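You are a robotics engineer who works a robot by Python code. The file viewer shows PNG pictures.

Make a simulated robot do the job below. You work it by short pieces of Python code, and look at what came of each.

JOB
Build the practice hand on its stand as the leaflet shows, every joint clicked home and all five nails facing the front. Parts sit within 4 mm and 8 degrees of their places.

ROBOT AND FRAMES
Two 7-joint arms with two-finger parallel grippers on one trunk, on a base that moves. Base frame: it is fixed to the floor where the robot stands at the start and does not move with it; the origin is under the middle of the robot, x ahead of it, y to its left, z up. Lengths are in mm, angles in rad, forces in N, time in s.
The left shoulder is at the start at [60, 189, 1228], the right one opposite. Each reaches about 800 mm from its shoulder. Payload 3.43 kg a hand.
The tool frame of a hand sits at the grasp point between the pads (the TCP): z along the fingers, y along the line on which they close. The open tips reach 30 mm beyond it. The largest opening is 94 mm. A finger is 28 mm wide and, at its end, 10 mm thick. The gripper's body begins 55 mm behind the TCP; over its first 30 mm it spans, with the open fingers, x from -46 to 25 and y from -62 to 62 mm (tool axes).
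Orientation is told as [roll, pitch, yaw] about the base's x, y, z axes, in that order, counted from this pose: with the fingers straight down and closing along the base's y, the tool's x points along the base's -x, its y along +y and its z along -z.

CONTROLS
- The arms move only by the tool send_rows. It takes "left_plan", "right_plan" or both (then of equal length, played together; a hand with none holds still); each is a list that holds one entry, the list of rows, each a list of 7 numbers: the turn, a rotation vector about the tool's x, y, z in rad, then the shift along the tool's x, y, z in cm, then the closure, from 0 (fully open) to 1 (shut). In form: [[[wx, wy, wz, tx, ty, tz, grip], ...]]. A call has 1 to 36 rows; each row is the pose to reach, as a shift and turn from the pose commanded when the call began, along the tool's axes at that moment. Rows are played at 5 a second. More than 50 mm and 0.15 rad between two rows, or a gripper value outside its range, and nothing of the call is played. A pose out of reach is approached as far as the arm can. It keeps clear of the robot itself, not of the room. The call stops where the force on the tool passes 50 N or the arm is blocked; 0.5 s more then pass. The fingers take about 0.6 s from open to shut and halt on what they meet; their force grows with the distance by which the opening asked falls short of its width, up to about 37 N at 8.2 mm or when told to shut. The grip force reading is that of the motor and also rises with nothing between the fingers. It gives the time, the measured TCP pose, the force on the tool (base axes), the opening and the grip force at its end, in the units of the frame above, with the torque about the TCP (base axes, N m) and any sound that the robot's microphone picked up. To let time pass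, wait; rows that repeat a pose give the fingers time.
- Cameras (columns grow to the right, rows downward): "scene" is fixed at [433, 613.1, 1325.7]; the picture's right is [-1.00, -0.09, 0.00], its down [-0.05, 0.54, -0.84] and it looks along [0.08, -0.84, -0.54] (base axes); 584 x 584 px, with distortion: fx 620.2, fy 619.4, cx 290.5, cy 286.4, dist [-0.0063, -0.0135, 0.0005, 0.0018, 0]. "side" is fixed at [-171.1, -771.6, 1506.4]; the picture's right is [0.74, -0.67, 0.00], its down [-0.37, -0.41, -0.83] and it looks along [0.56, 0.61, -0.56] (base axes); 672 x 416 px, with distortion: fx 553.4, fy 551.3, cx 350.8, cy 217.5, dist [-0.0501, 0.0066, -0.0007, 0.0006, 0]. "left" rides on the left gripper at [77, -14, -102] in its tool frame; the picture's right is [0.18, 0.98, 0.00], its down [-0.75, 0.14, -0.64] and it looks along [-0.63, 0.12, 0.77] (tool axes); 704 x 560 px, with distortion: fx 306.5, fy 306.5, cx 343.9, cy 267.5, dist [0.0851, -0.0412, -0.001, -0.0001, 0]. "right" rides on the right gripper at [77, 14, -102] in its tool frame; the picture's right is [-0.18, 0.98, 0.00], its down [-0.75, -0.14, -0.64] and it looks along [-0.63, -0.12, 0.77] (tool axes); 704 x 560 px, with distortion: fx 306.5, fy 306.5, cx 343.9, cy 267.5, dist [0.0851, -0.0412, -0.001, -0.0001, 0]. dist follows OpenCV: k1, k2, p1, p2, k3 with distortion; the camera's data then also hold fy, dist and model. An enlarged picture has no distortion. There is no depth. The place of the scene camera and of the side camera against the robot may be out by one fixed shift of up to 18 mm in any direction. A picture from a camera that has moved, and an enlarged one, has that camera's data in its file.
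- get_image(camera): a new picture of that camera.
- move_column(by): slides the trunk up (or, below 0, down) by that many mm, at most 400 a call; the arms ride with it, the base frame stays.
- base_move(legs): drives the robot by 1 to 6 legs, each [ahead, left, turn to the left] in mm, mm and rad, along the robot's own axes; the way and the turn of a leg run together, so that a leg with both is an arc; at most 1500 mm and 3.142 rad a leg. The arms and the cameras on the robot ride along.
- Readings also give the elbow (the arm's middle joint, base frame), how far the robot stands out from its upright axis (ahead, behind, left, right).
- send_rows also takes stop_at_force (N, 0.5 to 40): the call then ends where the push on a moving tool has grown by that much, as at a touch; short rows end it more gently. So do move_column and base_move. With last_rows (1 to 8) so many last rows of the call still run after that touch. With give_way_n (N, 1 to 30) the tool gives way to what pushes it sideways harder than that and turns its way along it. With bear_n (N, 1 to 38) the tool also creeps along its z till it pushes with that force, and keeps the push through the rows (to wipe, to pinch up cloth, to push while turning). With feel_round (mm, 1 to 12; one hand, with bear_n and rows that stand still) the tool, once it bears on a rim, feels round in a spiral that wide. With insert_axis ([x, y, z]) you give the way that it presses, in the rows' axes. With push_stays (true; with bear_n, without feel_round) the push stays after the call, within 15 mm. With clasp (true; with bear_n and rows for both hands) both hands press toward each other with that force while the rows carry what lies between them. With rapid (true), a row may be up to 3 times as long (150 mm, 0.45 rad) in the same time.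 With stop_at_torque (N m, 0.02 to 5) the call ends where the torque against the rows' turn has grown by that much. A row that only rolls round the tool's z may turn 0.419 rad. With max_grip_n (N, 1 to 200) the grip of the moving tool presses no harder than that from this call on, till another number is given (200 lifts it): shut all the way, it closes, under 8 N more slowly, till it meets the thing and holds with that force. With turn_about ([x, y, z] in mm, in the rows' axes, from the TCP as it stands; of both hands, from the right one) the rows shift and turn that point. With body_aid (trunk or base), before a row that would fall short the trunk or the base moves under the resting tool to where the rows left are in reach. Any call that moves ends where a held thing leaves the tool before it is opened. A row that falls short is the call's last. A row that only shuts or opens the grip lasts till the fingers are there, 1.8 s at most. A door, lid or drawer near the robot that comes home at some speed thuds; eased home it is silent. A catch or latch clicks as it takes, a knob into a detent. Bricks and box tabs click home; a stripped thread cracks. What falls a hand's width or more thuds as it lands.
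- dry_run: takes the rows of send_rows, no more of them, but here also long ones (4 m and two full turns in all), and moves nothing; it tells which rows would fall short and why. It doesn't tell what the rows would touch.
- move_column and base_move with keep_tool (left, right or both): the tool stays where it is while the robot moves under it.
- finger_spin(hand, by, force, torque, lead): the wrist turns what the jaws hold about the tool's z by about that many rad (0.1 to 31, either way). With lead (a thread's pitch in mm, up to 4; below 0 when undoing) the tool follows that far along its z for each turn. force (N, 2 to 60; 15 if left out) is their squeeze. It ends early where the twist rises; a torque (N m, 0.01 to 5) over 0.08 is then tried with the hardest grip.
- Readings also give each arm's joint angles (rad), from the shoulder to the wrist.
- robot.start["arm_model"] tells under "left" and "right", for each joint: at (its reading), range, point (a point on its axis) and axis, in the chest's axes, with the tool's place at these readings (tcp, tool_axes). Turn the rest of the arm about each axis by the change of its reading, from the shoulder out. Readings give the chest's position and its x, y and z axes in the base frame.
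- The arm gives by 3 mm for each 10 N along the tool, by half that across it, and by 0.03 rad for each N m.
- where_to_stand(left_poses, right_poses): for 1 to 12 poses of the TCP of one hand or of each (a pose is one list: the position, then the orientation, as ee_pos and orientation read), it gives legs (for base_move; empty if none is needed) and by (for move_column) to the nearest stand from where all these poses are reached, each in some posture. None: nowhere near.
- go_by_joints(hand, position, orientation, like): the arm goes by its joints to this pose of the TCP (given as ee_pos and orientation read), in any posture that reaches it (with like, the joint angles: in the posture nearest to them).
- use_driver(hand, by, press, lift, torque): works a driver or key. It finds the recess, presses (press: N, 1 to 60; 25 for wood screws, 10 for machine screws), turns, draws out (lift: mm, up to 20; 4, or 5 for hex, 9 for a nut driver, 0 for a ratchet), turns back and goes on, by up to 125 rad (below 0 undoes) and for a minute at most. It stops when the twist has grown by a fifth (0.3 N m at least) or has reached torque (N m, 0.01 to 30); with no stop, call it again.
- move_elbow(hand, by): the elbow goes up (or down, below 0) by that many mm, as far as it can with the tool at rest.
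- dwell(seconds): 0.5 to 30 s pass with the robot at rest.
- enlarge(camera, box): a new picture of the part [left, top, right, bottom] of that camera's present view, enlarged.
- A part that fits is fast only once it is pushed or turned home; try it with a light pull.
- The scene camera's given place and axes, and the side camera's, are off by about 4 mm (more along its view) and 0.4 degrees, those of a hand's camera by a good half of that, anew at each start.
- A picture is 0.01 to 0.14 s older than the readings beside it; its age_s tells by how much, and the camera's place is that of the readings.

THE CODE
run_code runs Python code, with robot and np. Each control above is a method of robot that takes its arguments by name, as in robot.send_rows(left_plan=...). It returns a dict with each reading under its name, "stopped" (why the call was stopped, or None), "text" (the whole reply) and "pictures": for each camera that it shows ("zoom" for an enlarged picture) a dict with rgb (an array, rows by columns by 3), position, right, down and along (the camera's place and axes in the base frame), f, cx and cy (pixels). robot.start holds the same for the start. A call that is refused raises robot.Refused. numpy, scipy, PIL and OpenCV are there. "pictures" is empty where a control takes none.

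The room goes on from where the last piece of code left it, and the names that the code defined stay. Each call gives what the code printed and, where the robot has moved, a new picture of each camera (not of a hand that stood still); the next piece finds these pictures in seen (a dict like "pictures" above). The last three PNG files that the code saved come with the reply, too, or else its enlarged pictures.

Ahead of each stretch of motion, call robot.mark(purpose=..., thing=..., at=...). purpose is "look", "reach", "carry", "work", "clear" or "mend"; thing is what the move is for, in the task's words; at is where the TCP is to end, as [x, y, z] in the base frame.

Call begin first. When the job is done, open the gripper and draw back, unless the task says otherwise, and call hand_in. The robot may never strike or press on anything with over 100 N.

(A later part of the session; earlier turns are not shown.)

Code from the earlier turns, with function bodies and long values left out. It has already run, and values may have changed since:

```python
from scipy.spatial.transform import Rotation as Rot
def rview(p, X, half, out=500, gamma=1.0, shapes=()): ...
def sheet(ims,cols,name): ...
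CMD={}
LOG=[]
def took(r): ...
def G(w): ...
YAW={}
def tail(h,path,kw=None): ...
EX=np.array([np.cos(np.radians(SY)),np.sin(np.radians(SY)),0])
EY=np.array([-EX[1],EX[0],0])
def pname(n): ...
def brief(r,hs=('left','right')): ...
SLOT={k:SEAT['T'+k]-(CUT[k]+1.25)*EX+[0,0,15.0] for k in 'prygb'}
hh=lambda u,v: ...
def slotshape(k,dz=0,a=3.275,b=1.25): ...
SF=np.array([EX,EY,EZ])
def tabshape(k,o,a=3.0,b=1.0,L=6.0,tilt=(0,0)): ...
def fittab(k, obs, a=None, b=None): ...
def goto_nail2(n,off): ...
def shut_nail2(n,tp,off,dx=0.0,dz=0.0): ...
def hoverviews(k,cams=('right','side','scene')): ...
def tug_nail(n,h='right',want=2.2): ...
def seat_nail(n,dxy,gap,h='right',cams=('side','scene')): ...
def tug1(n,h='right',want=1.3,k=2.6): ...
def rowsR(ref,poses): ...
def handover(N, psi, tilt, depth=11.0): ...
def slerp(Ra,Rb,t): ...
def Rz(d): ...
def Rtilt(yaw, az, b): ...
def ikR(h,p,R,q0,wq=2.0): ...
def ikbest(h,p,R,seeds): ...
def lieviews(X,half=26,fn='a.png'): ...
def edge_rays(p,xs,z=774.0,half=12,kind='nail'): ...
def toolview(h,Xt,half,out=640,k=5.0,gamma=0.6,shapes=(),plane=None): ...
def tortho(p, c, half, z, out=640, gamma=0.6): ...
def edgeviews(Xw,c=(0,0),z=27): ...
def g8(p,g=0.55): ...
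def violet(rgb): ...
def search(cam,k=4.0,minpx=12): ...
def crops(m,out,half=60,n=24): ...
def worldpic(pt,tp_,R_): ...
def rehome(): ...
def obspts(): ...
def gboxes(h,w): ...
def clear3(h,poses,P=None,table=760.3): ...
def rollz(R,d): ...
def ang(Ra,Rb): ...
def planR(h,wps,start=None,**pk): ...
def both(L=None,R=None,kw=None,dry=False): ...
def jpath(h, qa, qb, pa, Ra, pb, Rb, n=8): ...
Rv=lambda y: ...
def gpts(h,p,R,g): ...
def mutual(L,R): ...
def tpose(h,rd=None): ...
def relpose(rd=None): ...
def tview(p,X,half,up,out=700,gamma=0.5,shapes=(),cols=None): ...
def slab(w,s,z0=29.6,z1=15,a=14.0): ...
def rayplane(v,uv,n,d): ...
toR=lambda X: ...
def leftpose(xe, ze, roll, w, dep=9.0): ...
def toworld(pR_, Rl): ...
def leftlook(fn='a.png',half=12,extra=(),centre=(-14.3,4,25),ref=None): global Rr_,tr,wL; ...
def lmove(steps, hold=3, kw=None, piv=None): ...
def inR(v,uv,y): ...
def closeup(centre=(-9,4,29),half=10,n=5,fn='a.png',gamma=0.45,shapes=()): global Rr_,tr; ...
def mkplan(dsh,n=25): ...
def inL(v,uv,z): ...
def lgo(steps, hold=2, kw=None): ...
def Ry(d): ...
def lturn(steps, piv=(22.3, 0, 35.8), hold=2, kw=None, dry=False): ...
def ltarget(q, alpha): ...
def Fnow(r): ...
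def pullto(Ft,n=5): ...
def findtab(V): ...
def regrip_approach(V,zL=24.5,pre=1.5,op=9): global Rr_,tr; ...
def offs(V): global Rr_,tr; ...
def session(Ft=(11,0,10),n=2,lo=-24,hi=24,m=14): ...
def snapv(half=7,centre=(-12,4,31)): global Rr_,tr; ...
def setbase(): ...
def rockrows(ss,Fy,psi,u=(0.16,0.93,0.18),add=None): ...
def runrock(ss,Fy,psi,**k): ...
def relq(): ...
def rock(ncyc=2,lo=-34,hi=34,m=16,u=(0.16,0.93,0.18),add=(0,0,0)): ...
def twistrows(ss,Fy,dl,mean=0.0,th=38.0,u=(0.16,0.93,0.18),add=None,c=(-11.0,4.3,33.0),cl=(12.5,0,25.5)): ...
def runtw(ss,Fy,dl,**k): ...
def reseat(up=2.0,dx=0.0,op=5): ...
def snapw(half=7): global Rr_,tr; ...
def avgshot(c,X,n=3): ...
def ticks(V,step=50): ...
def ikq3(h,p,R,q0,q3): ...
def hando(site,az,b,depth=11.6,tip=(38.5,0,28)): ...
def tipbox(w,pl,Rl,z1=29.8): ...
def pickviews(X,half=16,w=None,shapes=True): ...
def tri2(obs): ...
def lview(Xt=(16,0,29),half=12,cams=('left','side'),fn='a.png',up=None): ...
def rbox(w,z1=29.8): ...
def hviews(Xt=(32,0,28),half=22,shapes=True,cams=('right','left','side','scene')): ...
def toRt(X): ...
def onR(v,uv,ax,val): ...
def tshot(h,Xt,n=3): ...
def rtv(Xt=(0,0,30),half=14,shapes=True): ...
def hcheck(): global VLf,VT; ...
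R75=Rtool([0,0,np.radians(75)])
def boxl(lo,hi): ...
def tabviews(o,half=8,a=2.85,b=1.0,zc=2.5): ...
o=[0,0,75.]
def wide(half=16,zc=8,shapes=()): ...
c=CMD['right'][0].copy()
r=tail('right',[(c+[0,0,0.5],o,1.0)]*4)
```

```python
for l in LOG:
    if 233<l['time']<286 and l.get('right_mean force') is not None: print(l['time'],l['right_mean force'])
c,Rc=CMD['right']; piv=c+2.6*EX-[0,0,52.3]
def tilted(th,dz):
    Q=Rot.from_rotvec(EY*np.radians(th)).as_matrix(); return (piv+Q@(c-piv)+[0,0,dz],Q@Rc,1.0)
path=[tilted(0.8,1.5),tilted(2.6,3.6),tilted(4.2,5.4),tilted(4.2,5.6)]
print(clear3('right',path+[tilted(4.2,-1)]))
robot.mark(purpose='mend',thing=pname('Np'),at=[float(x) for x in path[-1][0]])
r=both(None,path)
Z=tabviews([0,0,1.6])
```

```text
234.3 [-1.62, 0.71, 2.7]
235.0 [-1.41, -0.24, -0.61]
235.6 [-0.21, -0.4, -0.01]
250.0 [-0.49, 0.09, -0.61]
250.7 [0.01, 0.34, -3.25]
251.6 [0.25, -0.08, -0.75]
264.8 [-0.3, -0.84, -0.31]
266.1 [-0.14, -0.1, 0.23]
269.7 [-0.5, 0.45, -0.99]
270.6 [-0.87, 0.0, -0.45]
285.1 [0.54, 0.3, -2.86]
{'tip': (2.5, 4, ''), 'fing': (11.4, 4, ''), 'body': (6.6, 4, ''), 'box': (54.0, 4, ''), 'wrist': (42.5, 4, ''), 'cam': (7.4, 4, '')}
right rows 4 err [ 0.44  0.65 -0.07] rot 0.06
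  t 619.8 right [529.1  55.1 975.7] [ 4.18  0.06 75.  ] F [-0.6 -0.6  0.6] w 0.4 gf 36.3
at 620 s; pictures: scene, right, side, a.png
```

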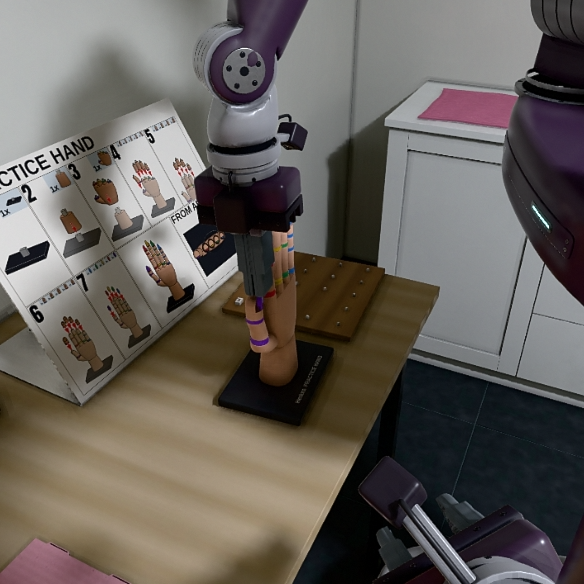

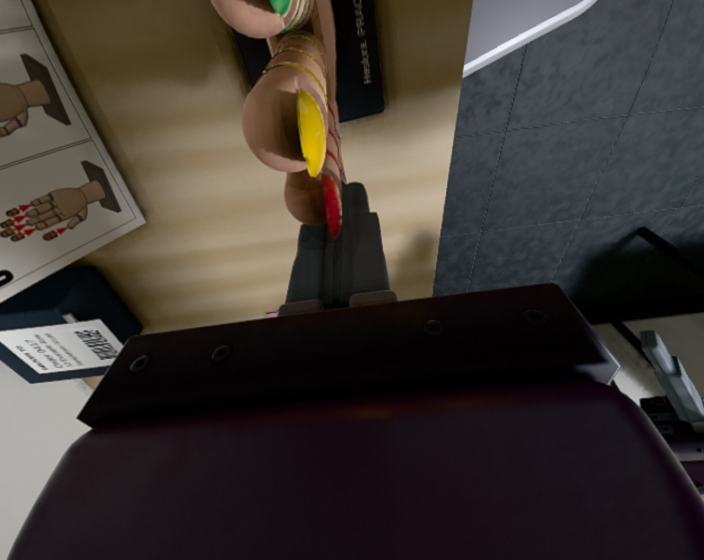

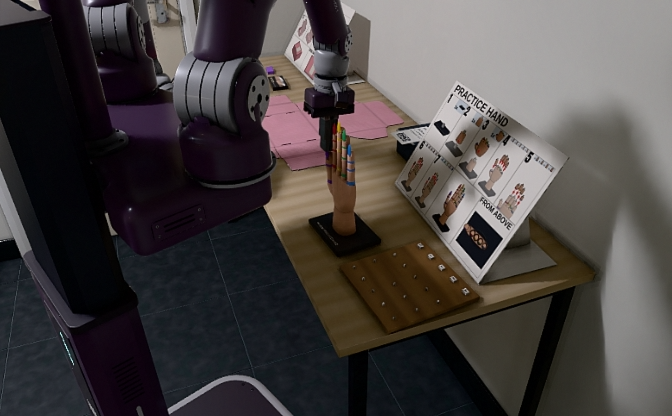

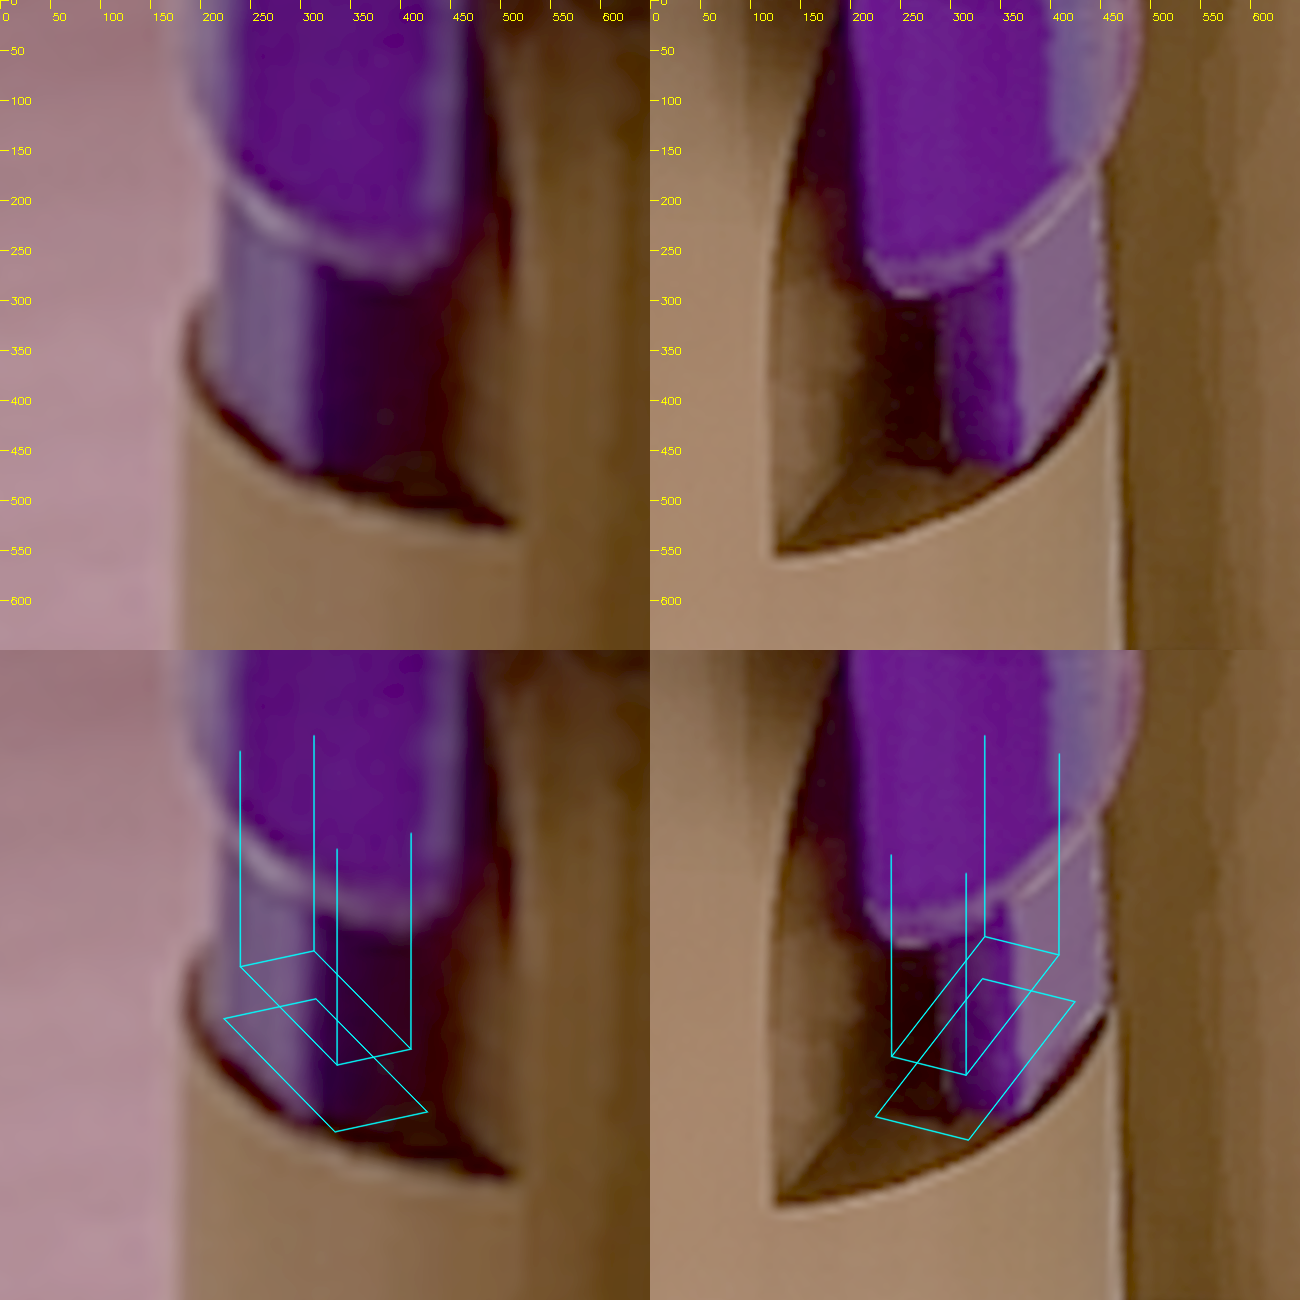

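```python
ZW=wide(16,8)
pr,Rr=tpose('right'); X=SLOT['p']+[0,0,14]; sh=rbox(r['right_gripper_width'])
Z2=[rview(avgshot(c_,X,4),X,24,700,gamma=0.55,shapes=sh) for c_ in('side','scene')]; sheet([ticks(z) for z in Z2],2,'a.png')
r=took(robot.dwell(seconds=0.5)); brief(r,('right',)); print(r.get('right_mean force'))
```

```text
t 620.3 right [528.6  54.7 975.2] [ 4.3   0.06 75.  ] F [-1.8 -0.1  1.3] w 0.1 gf 36.6
[-1.59, 0.42, 1.05]
at 620 s; pictures: scene, side, b.png, a.png
```

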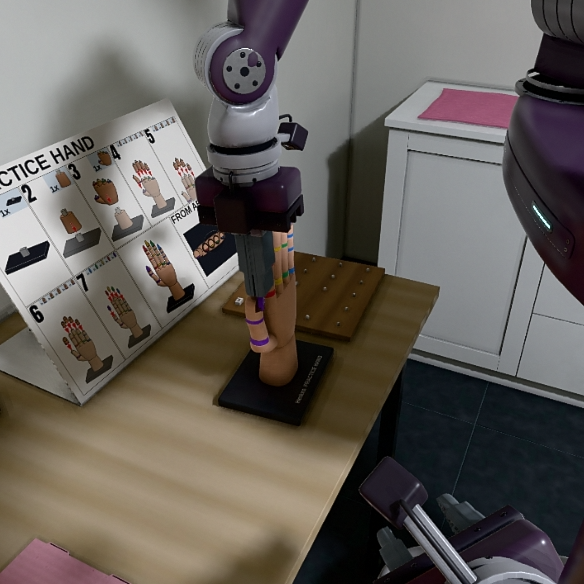

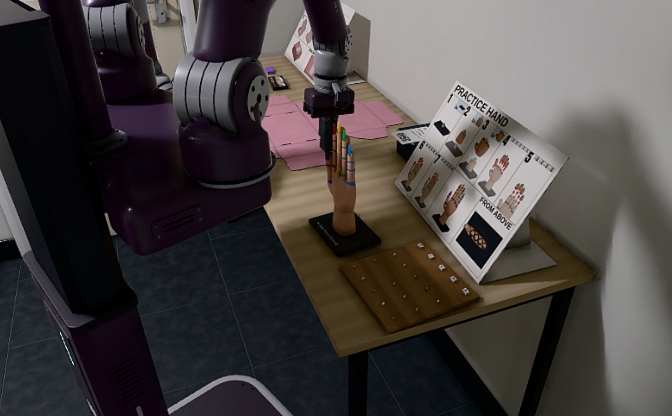

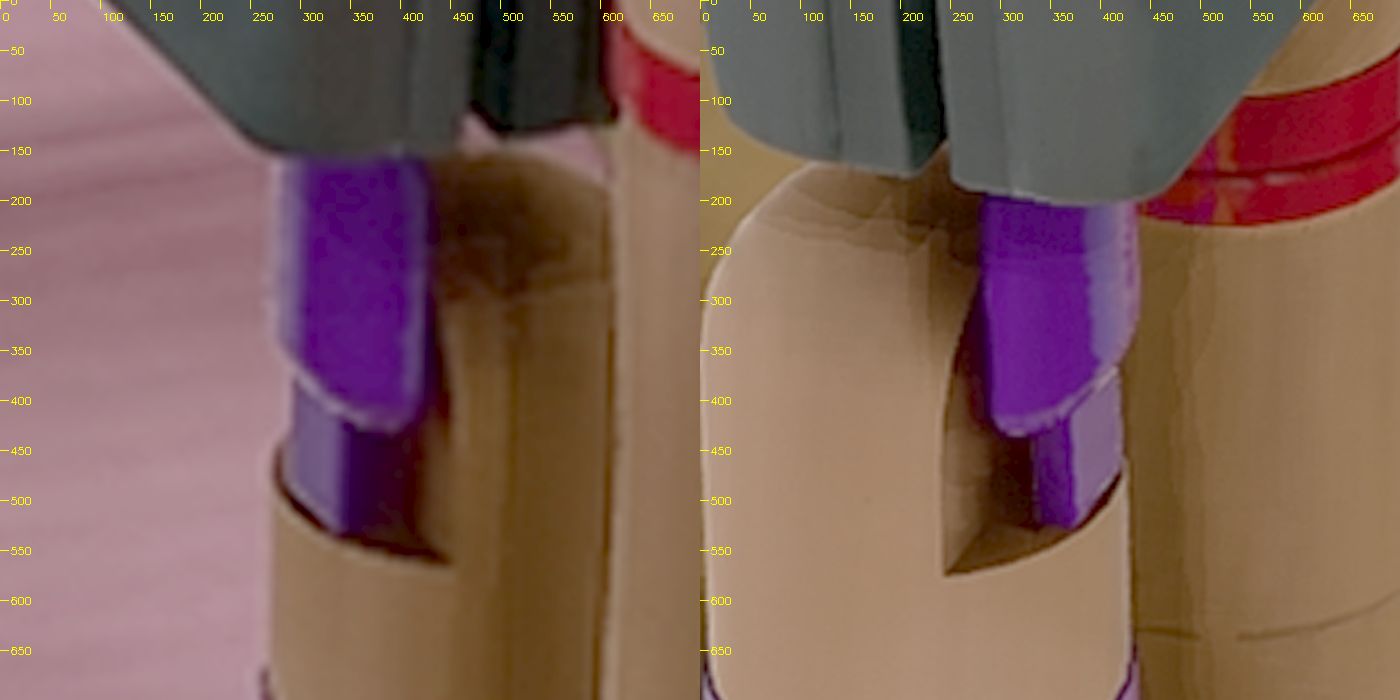

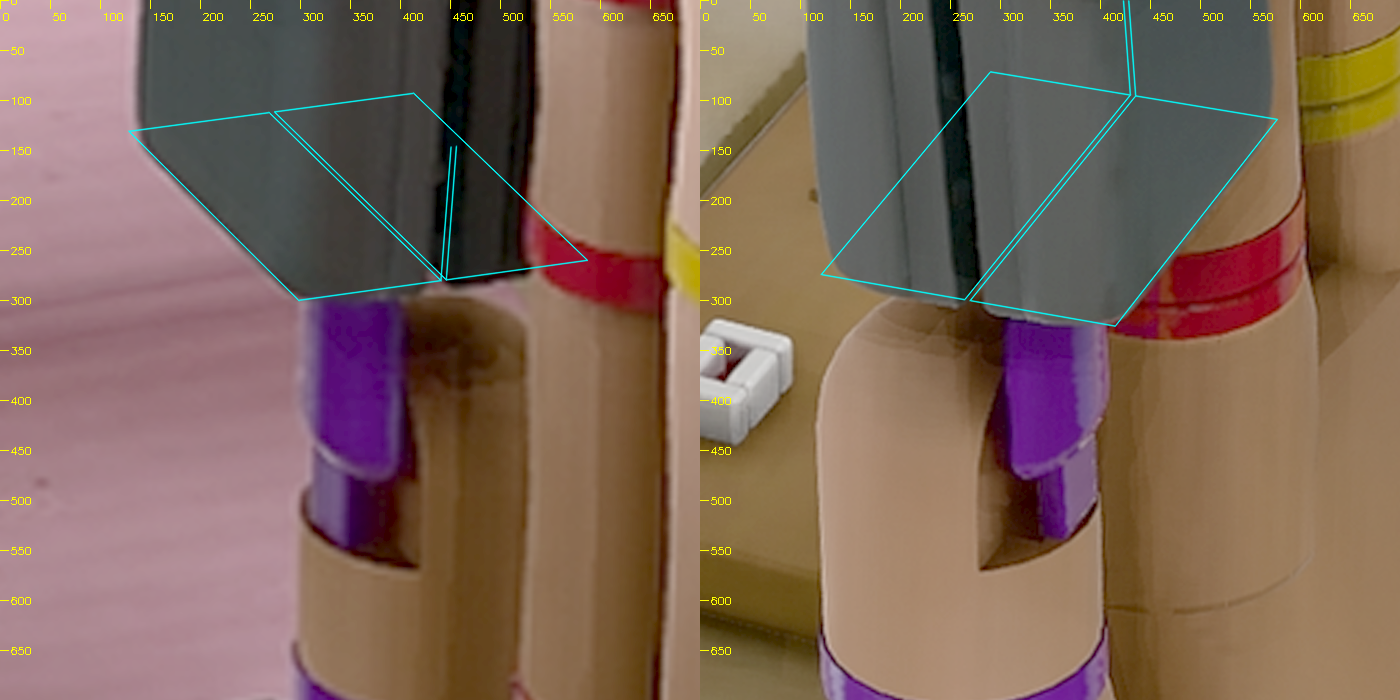

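```python
Z=tabviews([-1.2,0,0.1]); ZW=wide(18,13)
print(LOG[-2]['text'][-900:]); print(r['right_wrist_torque'] if 'right_wrist_torque' in r else [k for k in r if 'torq' in k])
```

```text
369.1, 338.4, 928.7]
left_orientation: [0.537, 0.836, 2.425]
left_wrist_force: [0.3, -1.6, 0.2]
left_torque: [-0.03, -0.01, 0.0]
left_gripper_width: 40.0
left_finger_force: 0.1
left_joint angles: [1.042, 0.689, 0.819, 1.583, -2.456, -0.995, -2.672]
left_elbow: [314.7, 459.8, 1316.0]
right_ee_pos: [529.1, 55.1, 975.7]
right_orientation: [0.073, 0.001, 1.309]
right_wrist_force: [-0.6, -0.6, 0.6]
right_torque: [0.0, 0.0, 0.01]
right_gripper_width: 0.4
right_finger_force: 36.3
right_joint angles: [-0.492, 0.515, 0.62, 1.454, 0.087, 0.607, -0.888]
right_elbow: [390.1, -32.4, 1393.4]
right joints allow a turn about the tool's z of: [3.84, -2.094]
trunk travel left (down, up): [-792.0, 198.0]
robot x, y, heading: [120.3, 44.7, 0.001]
stands out: [474.0, 259.0, 514.0, 276.0]
chest position: [124.5, 46.9, 1218.4]
chest axes: [[1.0, 0.0014, -0.0012], [-0.0014, 1.0, -0.0015], [0.0012, 0.0015, 1.0]]
['left_torque', 'right_torque']
at 620 s; pictures: a.png, b.png
```

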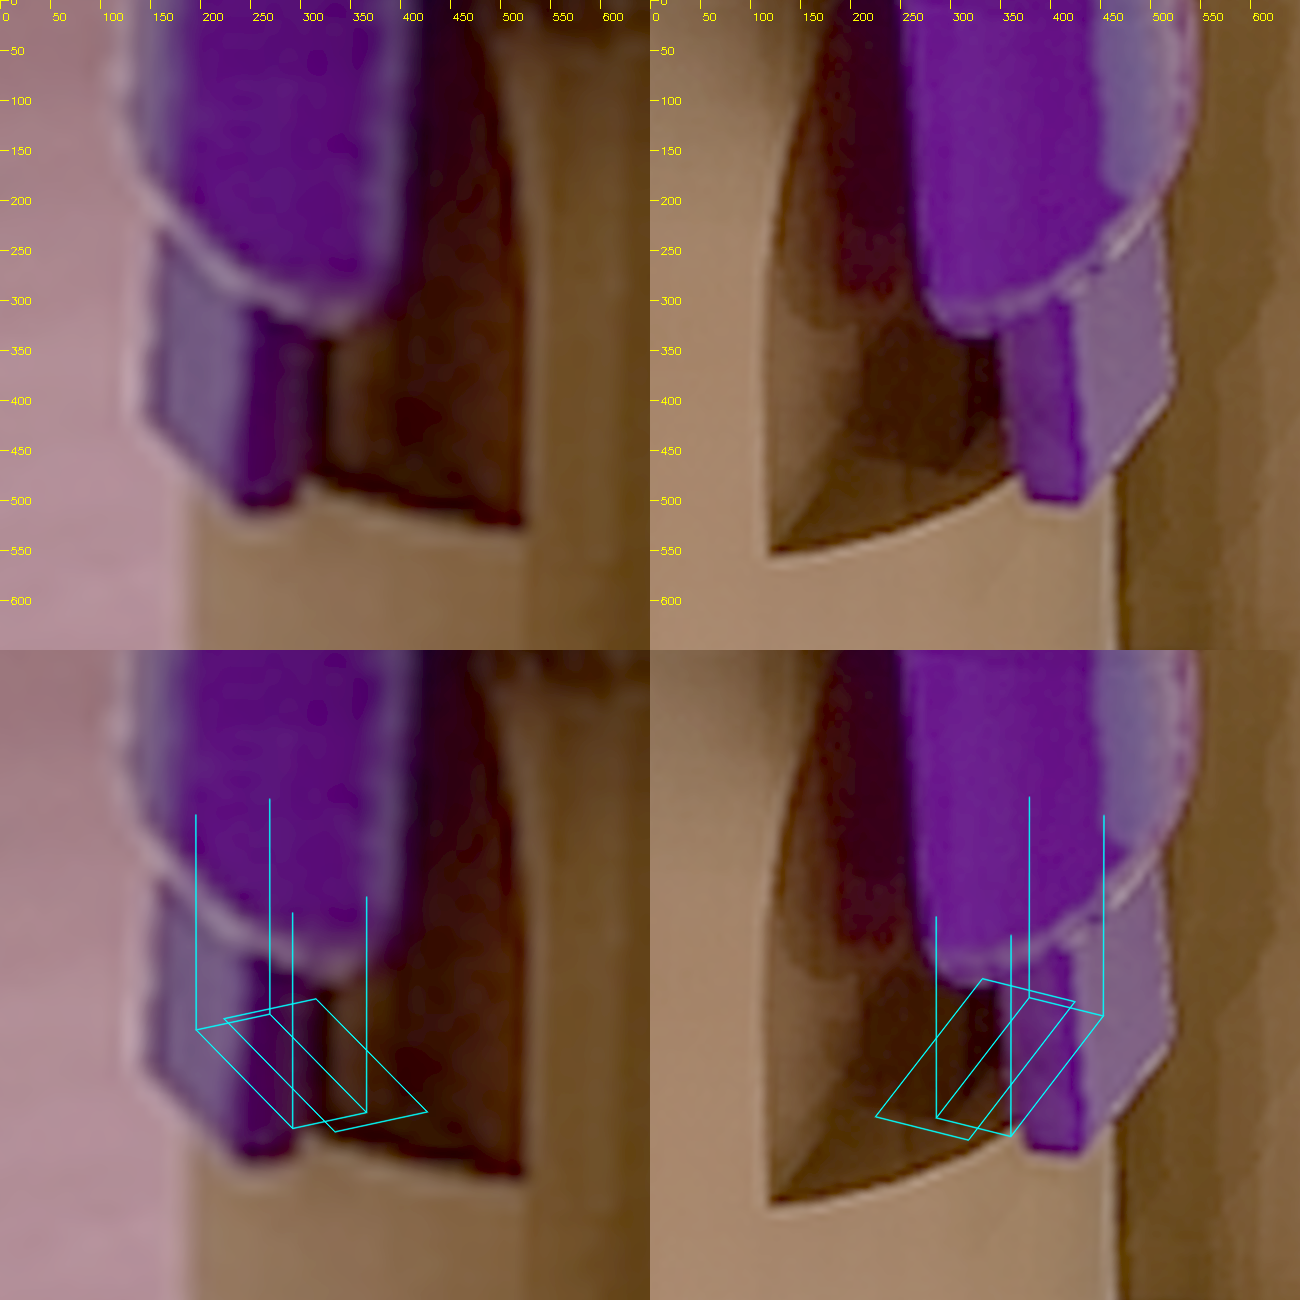

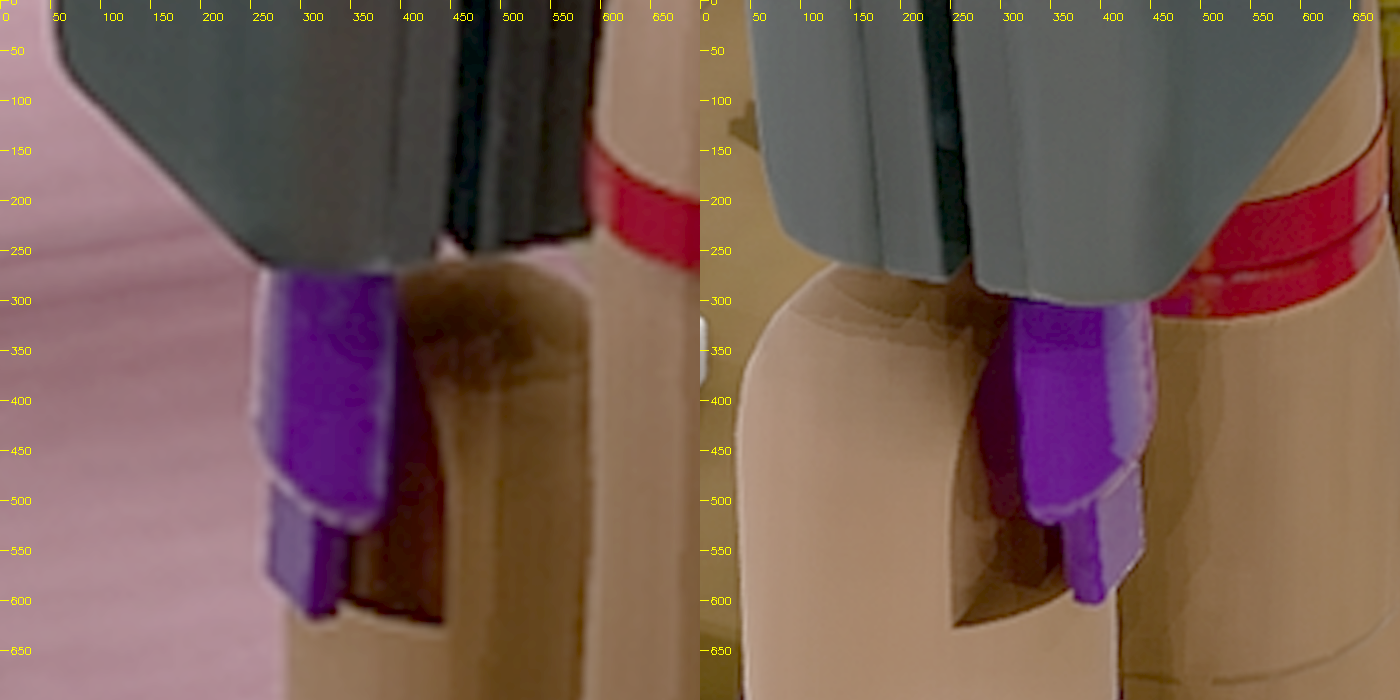

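```python
print(r['right_torque'],[ (k_,r[k_]) for k_ in r if 'mean' in k_])
x=fittab('p',[(Z[0],(146,418),-1,1),(Z[0],(232,516),-1,-1),(Z[0],(298,503),1,-1),(Z[1],(435,506),-1,1),(Z[1],(526,392),-1,-1),(Z[1],(371,497),1,1)],a=2.9,b=0.9)
X,e=tri2([(Z[0],(522,527)),(Z[0],(522,527.01))]) if 0 else (None,None)
pr,Rr=tpose('right'); ft=pr+Rr@np.array([0,0,29.8]); print('fingertip centre rel slot',(ft-SLOT['p'])@SF.T,'cmd',(CMD['right'][0]+CMD['right'][1]@np.array([0,0,29.8])-SLOT['p'])@SF.T)
tb=SLOT['p']+x[:3]@SF; print('tab bottom in tool',(tb-pr)@Rr)
X=SLOT['p']+[0,0,12]; Pr=avgshot('right',X,3); V=[rview(Pr,X,22,700,gamma=0.5,shapes=[slotshape('p')]+tabshape('p',x[:3],2.9,0.9))]
V.append(rview(avgshot('scene',X,4),SLOT['p']+[0,0,2],8,700,gamma=0.5,shapes=[slotshape('p')]+tabshape('p',x[:3],2.9,0.9,tilt=(4,0)))); sheet(V,2,'a.png')
print(robot.get_image(camera='side').get('time'))
```

```text
[0.03, 0.1, 0.0] [('left_mean force', [0.1, 0.43, -0.02]), ('right_mean force', [-1.59, 0.42, 1.05])]
tab [-3.09 -0.45 -0.38  3.    1.  ] res [-0.24  0.    0.06  0.06  0.08  0.02 -0.02  0.11  0.03 -0.11 -0.11 -0.08]
fingertip centre rel slot [-0.24 -1.14 25.67] cmd [-0.07 -1.34 26.23]
tab bottom in tool [-0.72  0.89 55.99]
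None
at 620 s; pictures: a.png
```

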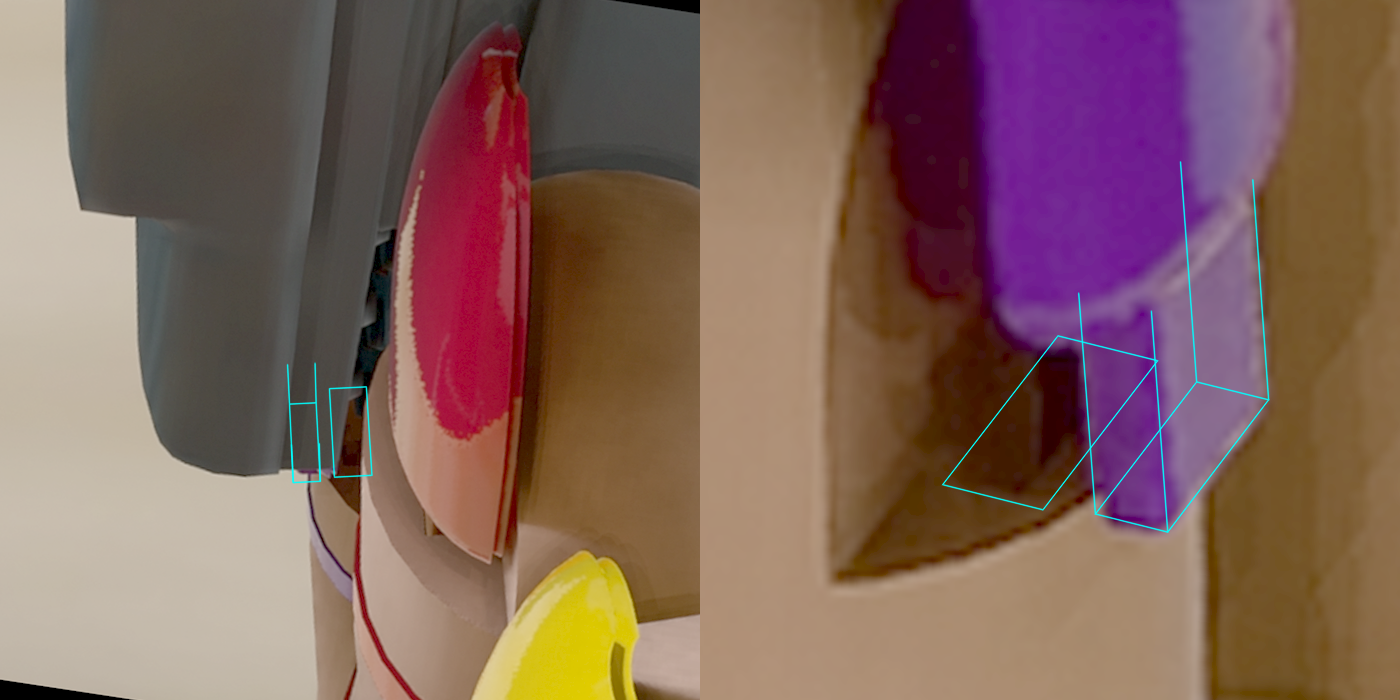

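```python
c,Rc=CMD['right']; piv=c+Rc@np.array([0,0,29.8])
def tilted(th,d):
    Q=Rot.from_rotvec(EY*np.radians(th)).as_matrix(); return (piv+Q@(c-piv)+np.array(d,float)@SF,Q@Rc,1.0)
path=[tilted(0,[0,0.2,2.0]),tilted(-0.6,[0,0.4,2.2]),tilted(-3.0,[0.2,0.6,2.0]),tilted(-3.0,[0.2,0.6,1.0])]
robot.mark(purpose='mend',thing=pname('Np'),at=[float(x) for x in path[-1][0]])
r=both(None,path); print(r['right_torque'])
Z=tabviews([0,0,1.0]); ZW=wide(18,13)
```

```text
right rows 4 err [ 0.8  -0.28  1.46] rot 0.26
  t 621.8 right [528.3  55.1 978.3] [ 1.43  0.   74.89] F [ 0.2 -1.   0.1] w 0.0 gf 28.9
  | stopped in row 4 (right hand): the held thing left the tool; the commanded pose is now the measured one
[0.01, -0.02, 0.02]
at 622 s; pictures: scene, side, a.png, b.png
```

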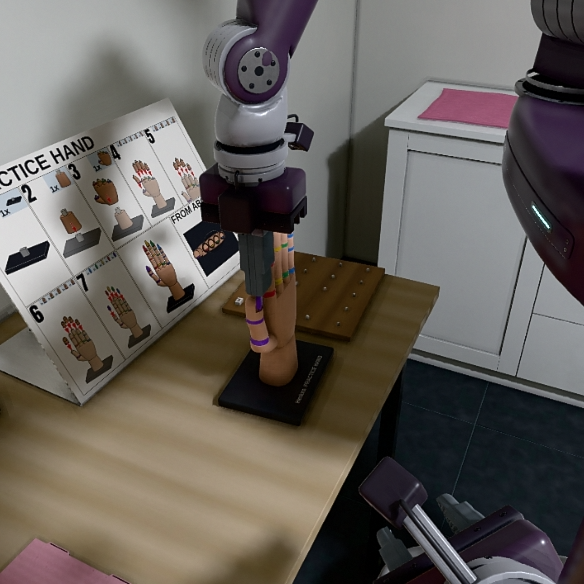

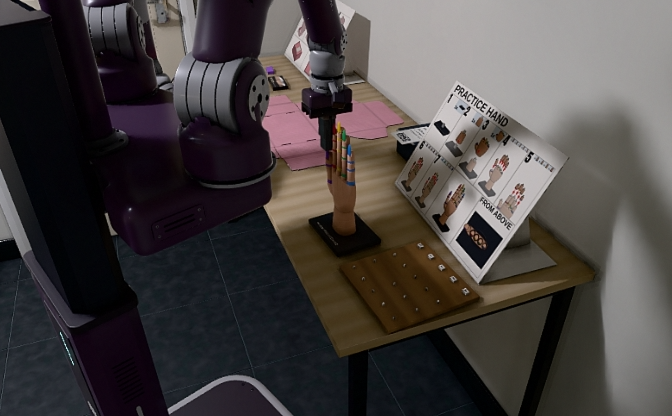

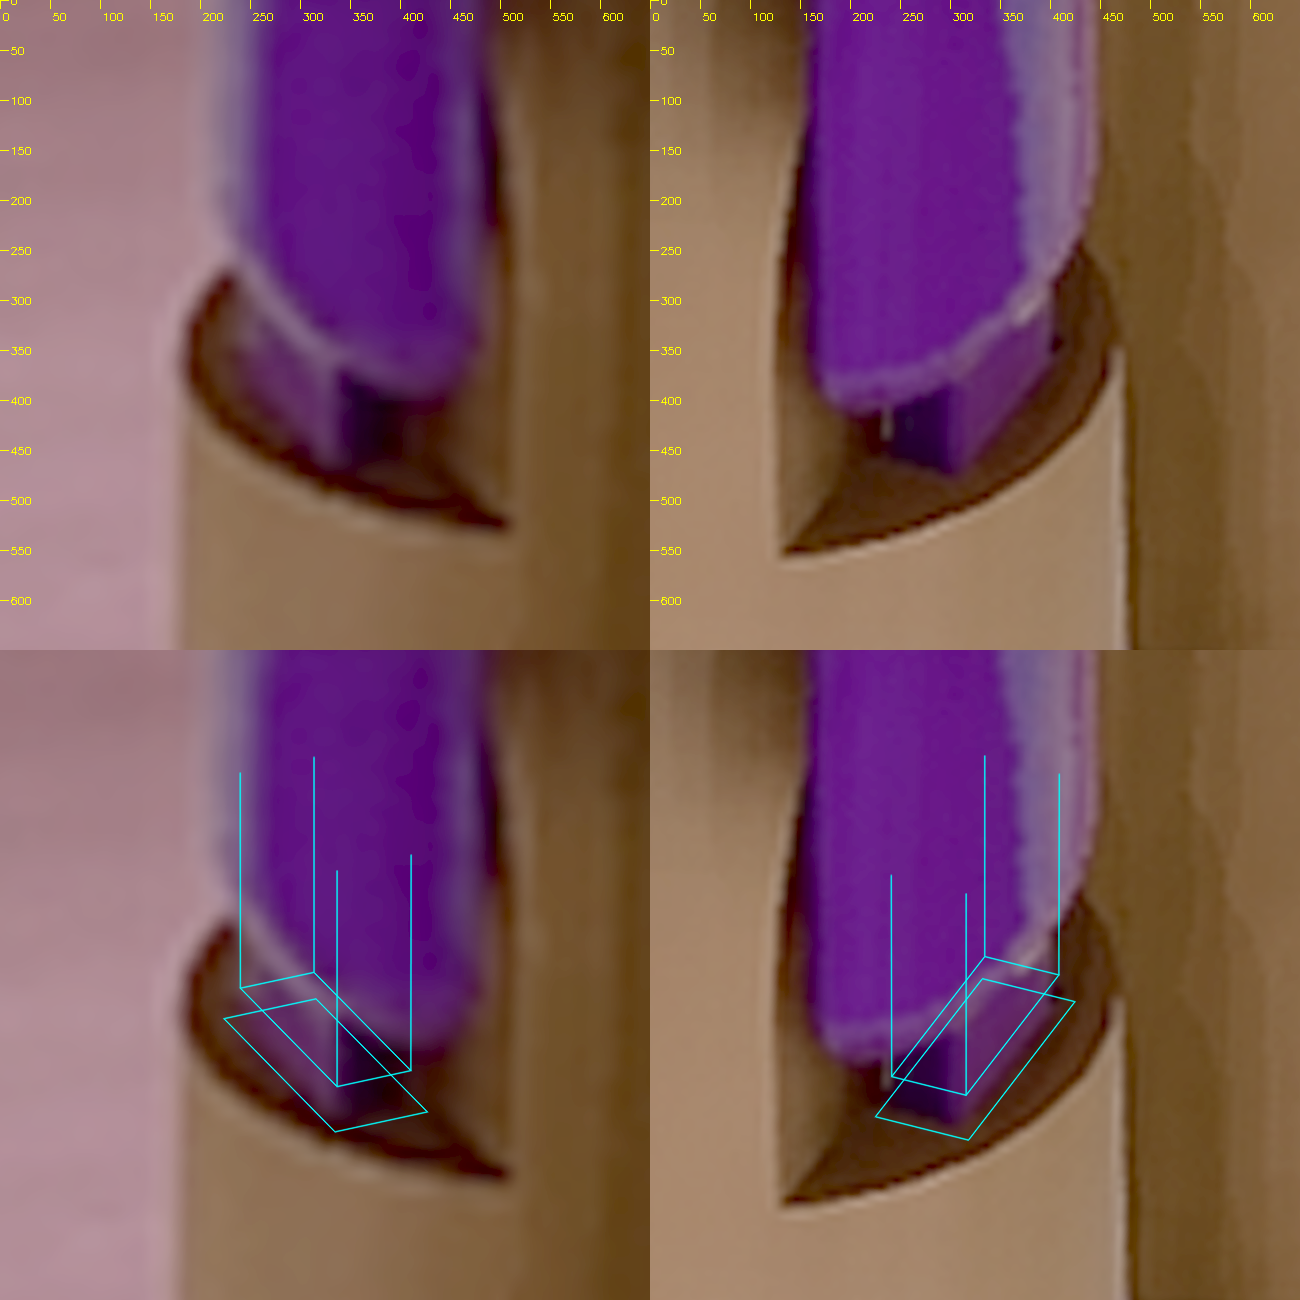

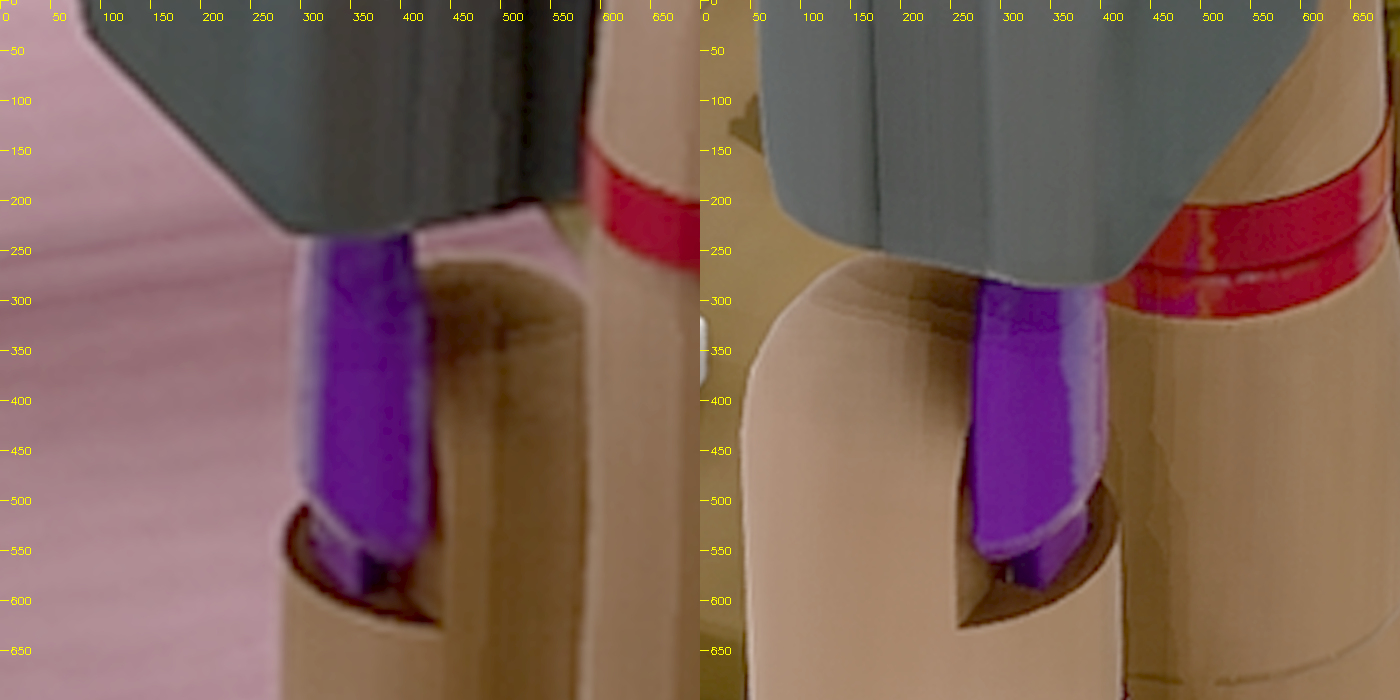

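```python
CMD['right']=tpose('right'); CMD['left']=tpose('left'); p0,R0r=CMD['right']
tg=np.r_[(SLOT['p']-1.2*EX-0.3*EY)[:2],968.9]
path=[(p0+[0,0,0.3],R0r,G(12)),(np.r_[tg[:2],975.5],R75,G(12)),(np.r_[tg[:2],971.5],R75,G(12)),(tg,R75,G(12)),(tg,R75,G(12))]
robot.mark(purpose='reach',thing=pname('Np'),at=[float(x) for x in tg])
r=both(None,path); YAW['right']=75.
ZW=wide()
```

```text
right rows 5 err [-1.23  1.79 -1.6 ] rot 0.13
  t 623.0 right [524.5  58.1 967.3] [ 0.   -0.06 74.89] F [-0.8  0.1 -0.7] w 11.9 gf 0.1
at 623 s; pictures: scene, right, side, b.png
```

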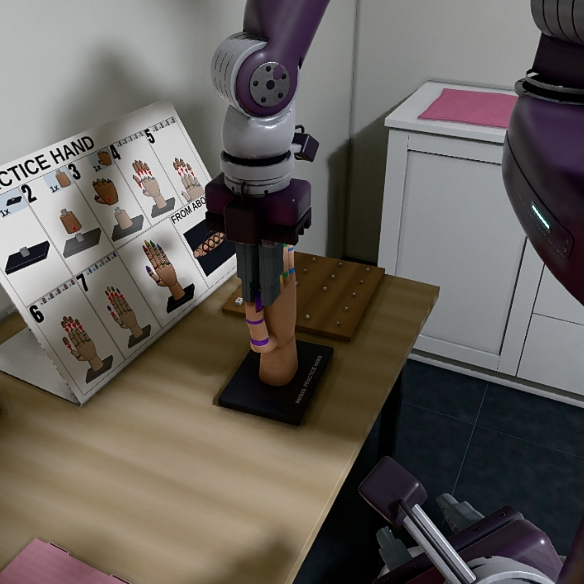

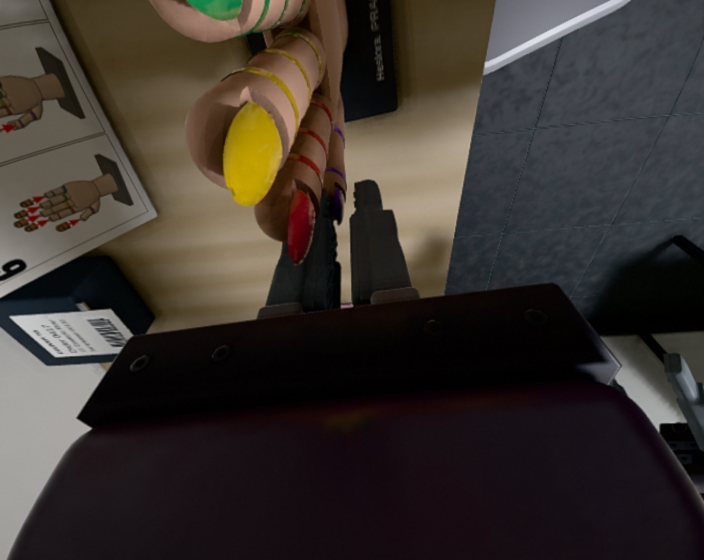

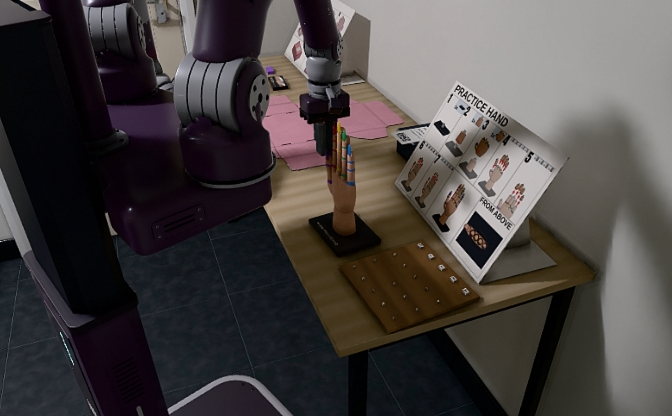

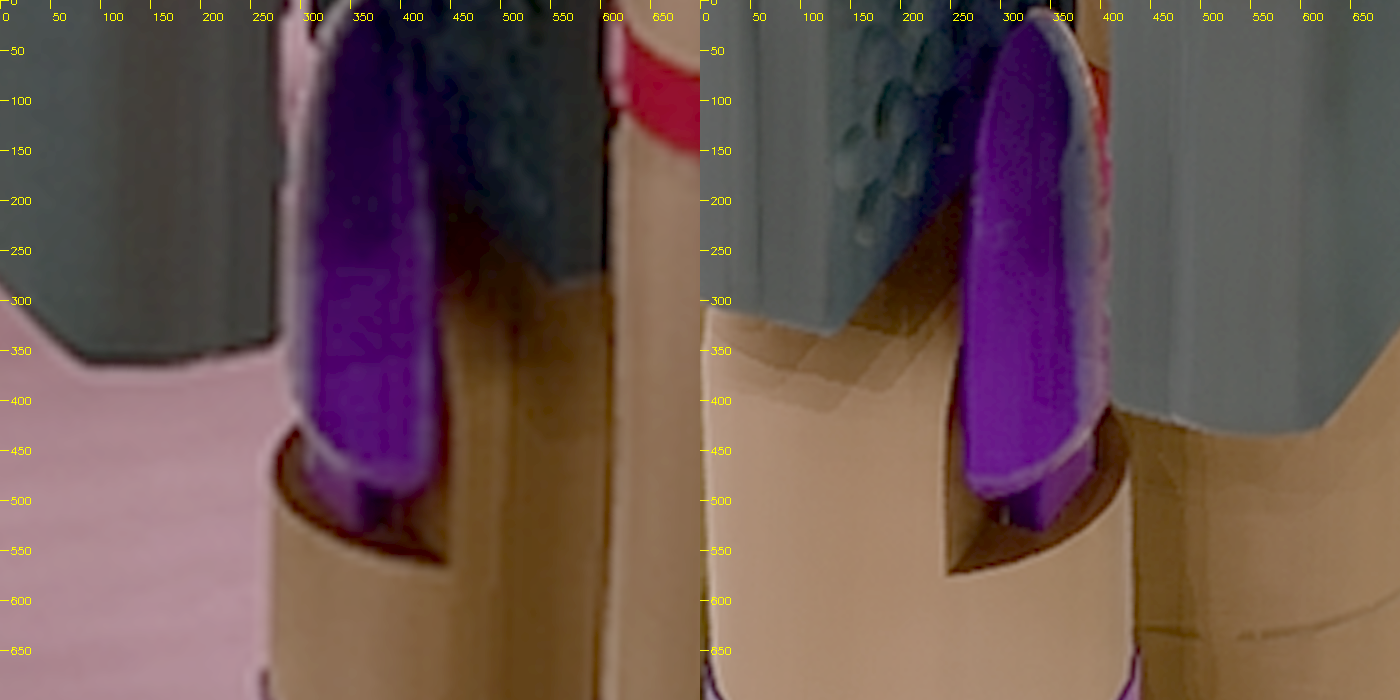

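```python
c=CMD['right'][0]+np.array([1.1,-1.2,1.2])@SF
r=tail('right',[(c,o,G(7))]*3)
ZW=wide()
```

```text
rows 3 target [526.48  54.87 970.1 ] 75.0 err [-0.68  1.93 -2.  ]
  t 623.7 right [525.8  56.8 968.1] [ 0.    0.06 74.89] F [-0.8 -0.4 -0.6] w 5.9 gf 0.0
at 624 s; pictures: scene, right, side, b.png
```

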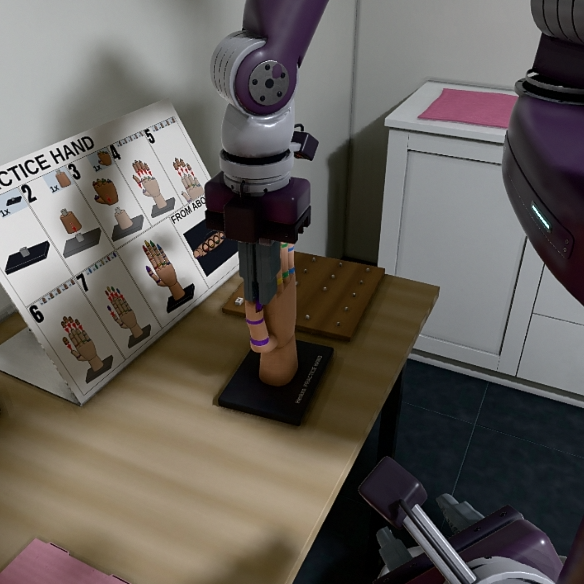

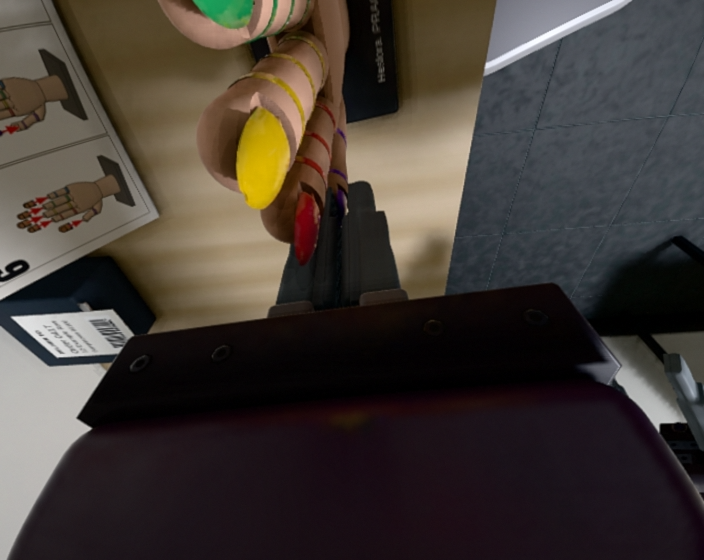

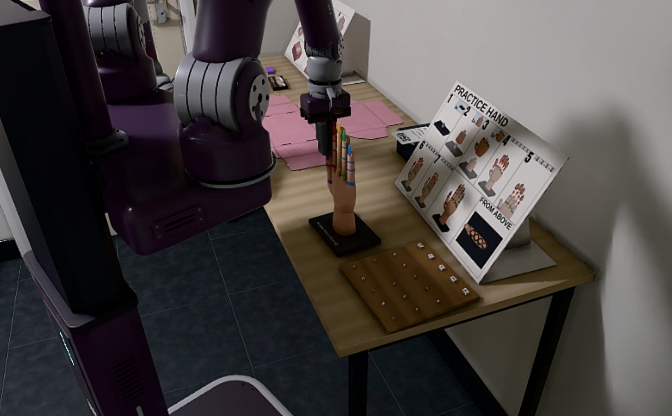

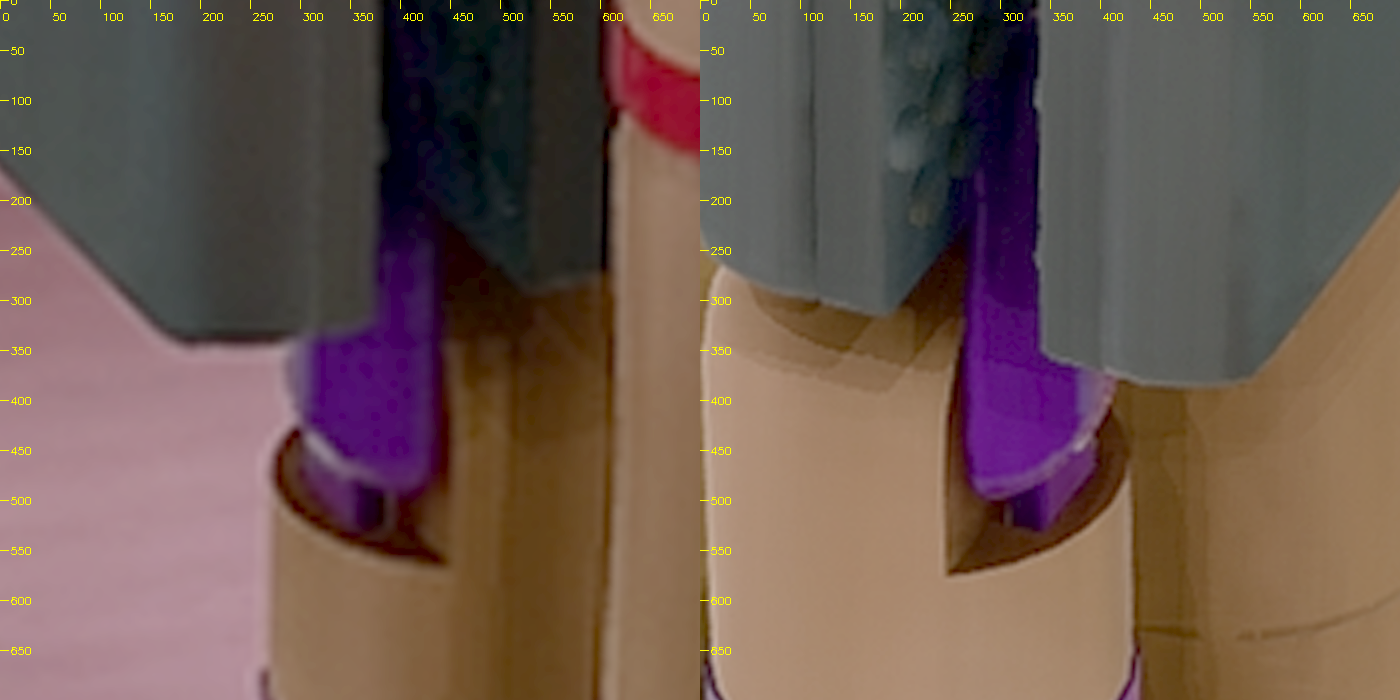

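```python
c=CMD['right'][0]+np.array([0.3,0,0.5])@SF
r=tail('right',[(c,o,G(7)),(c,o,G(7)),(c,o,1.0)],dict(max_grip_n=18))
ZW=wide()
```

```text
rows 3 target [526.77  54.79 970.6 ] 75.0 err [-2.47  0.31 -1.4 ]
  t 624.7 right [524.3  55.1 969.2] [ 0.    0.06 74.83] F [ 0.1 -0.7  0.3] w 1.8 gf 20.9
at 625 s; pictures: scene, right, side, b.png
```

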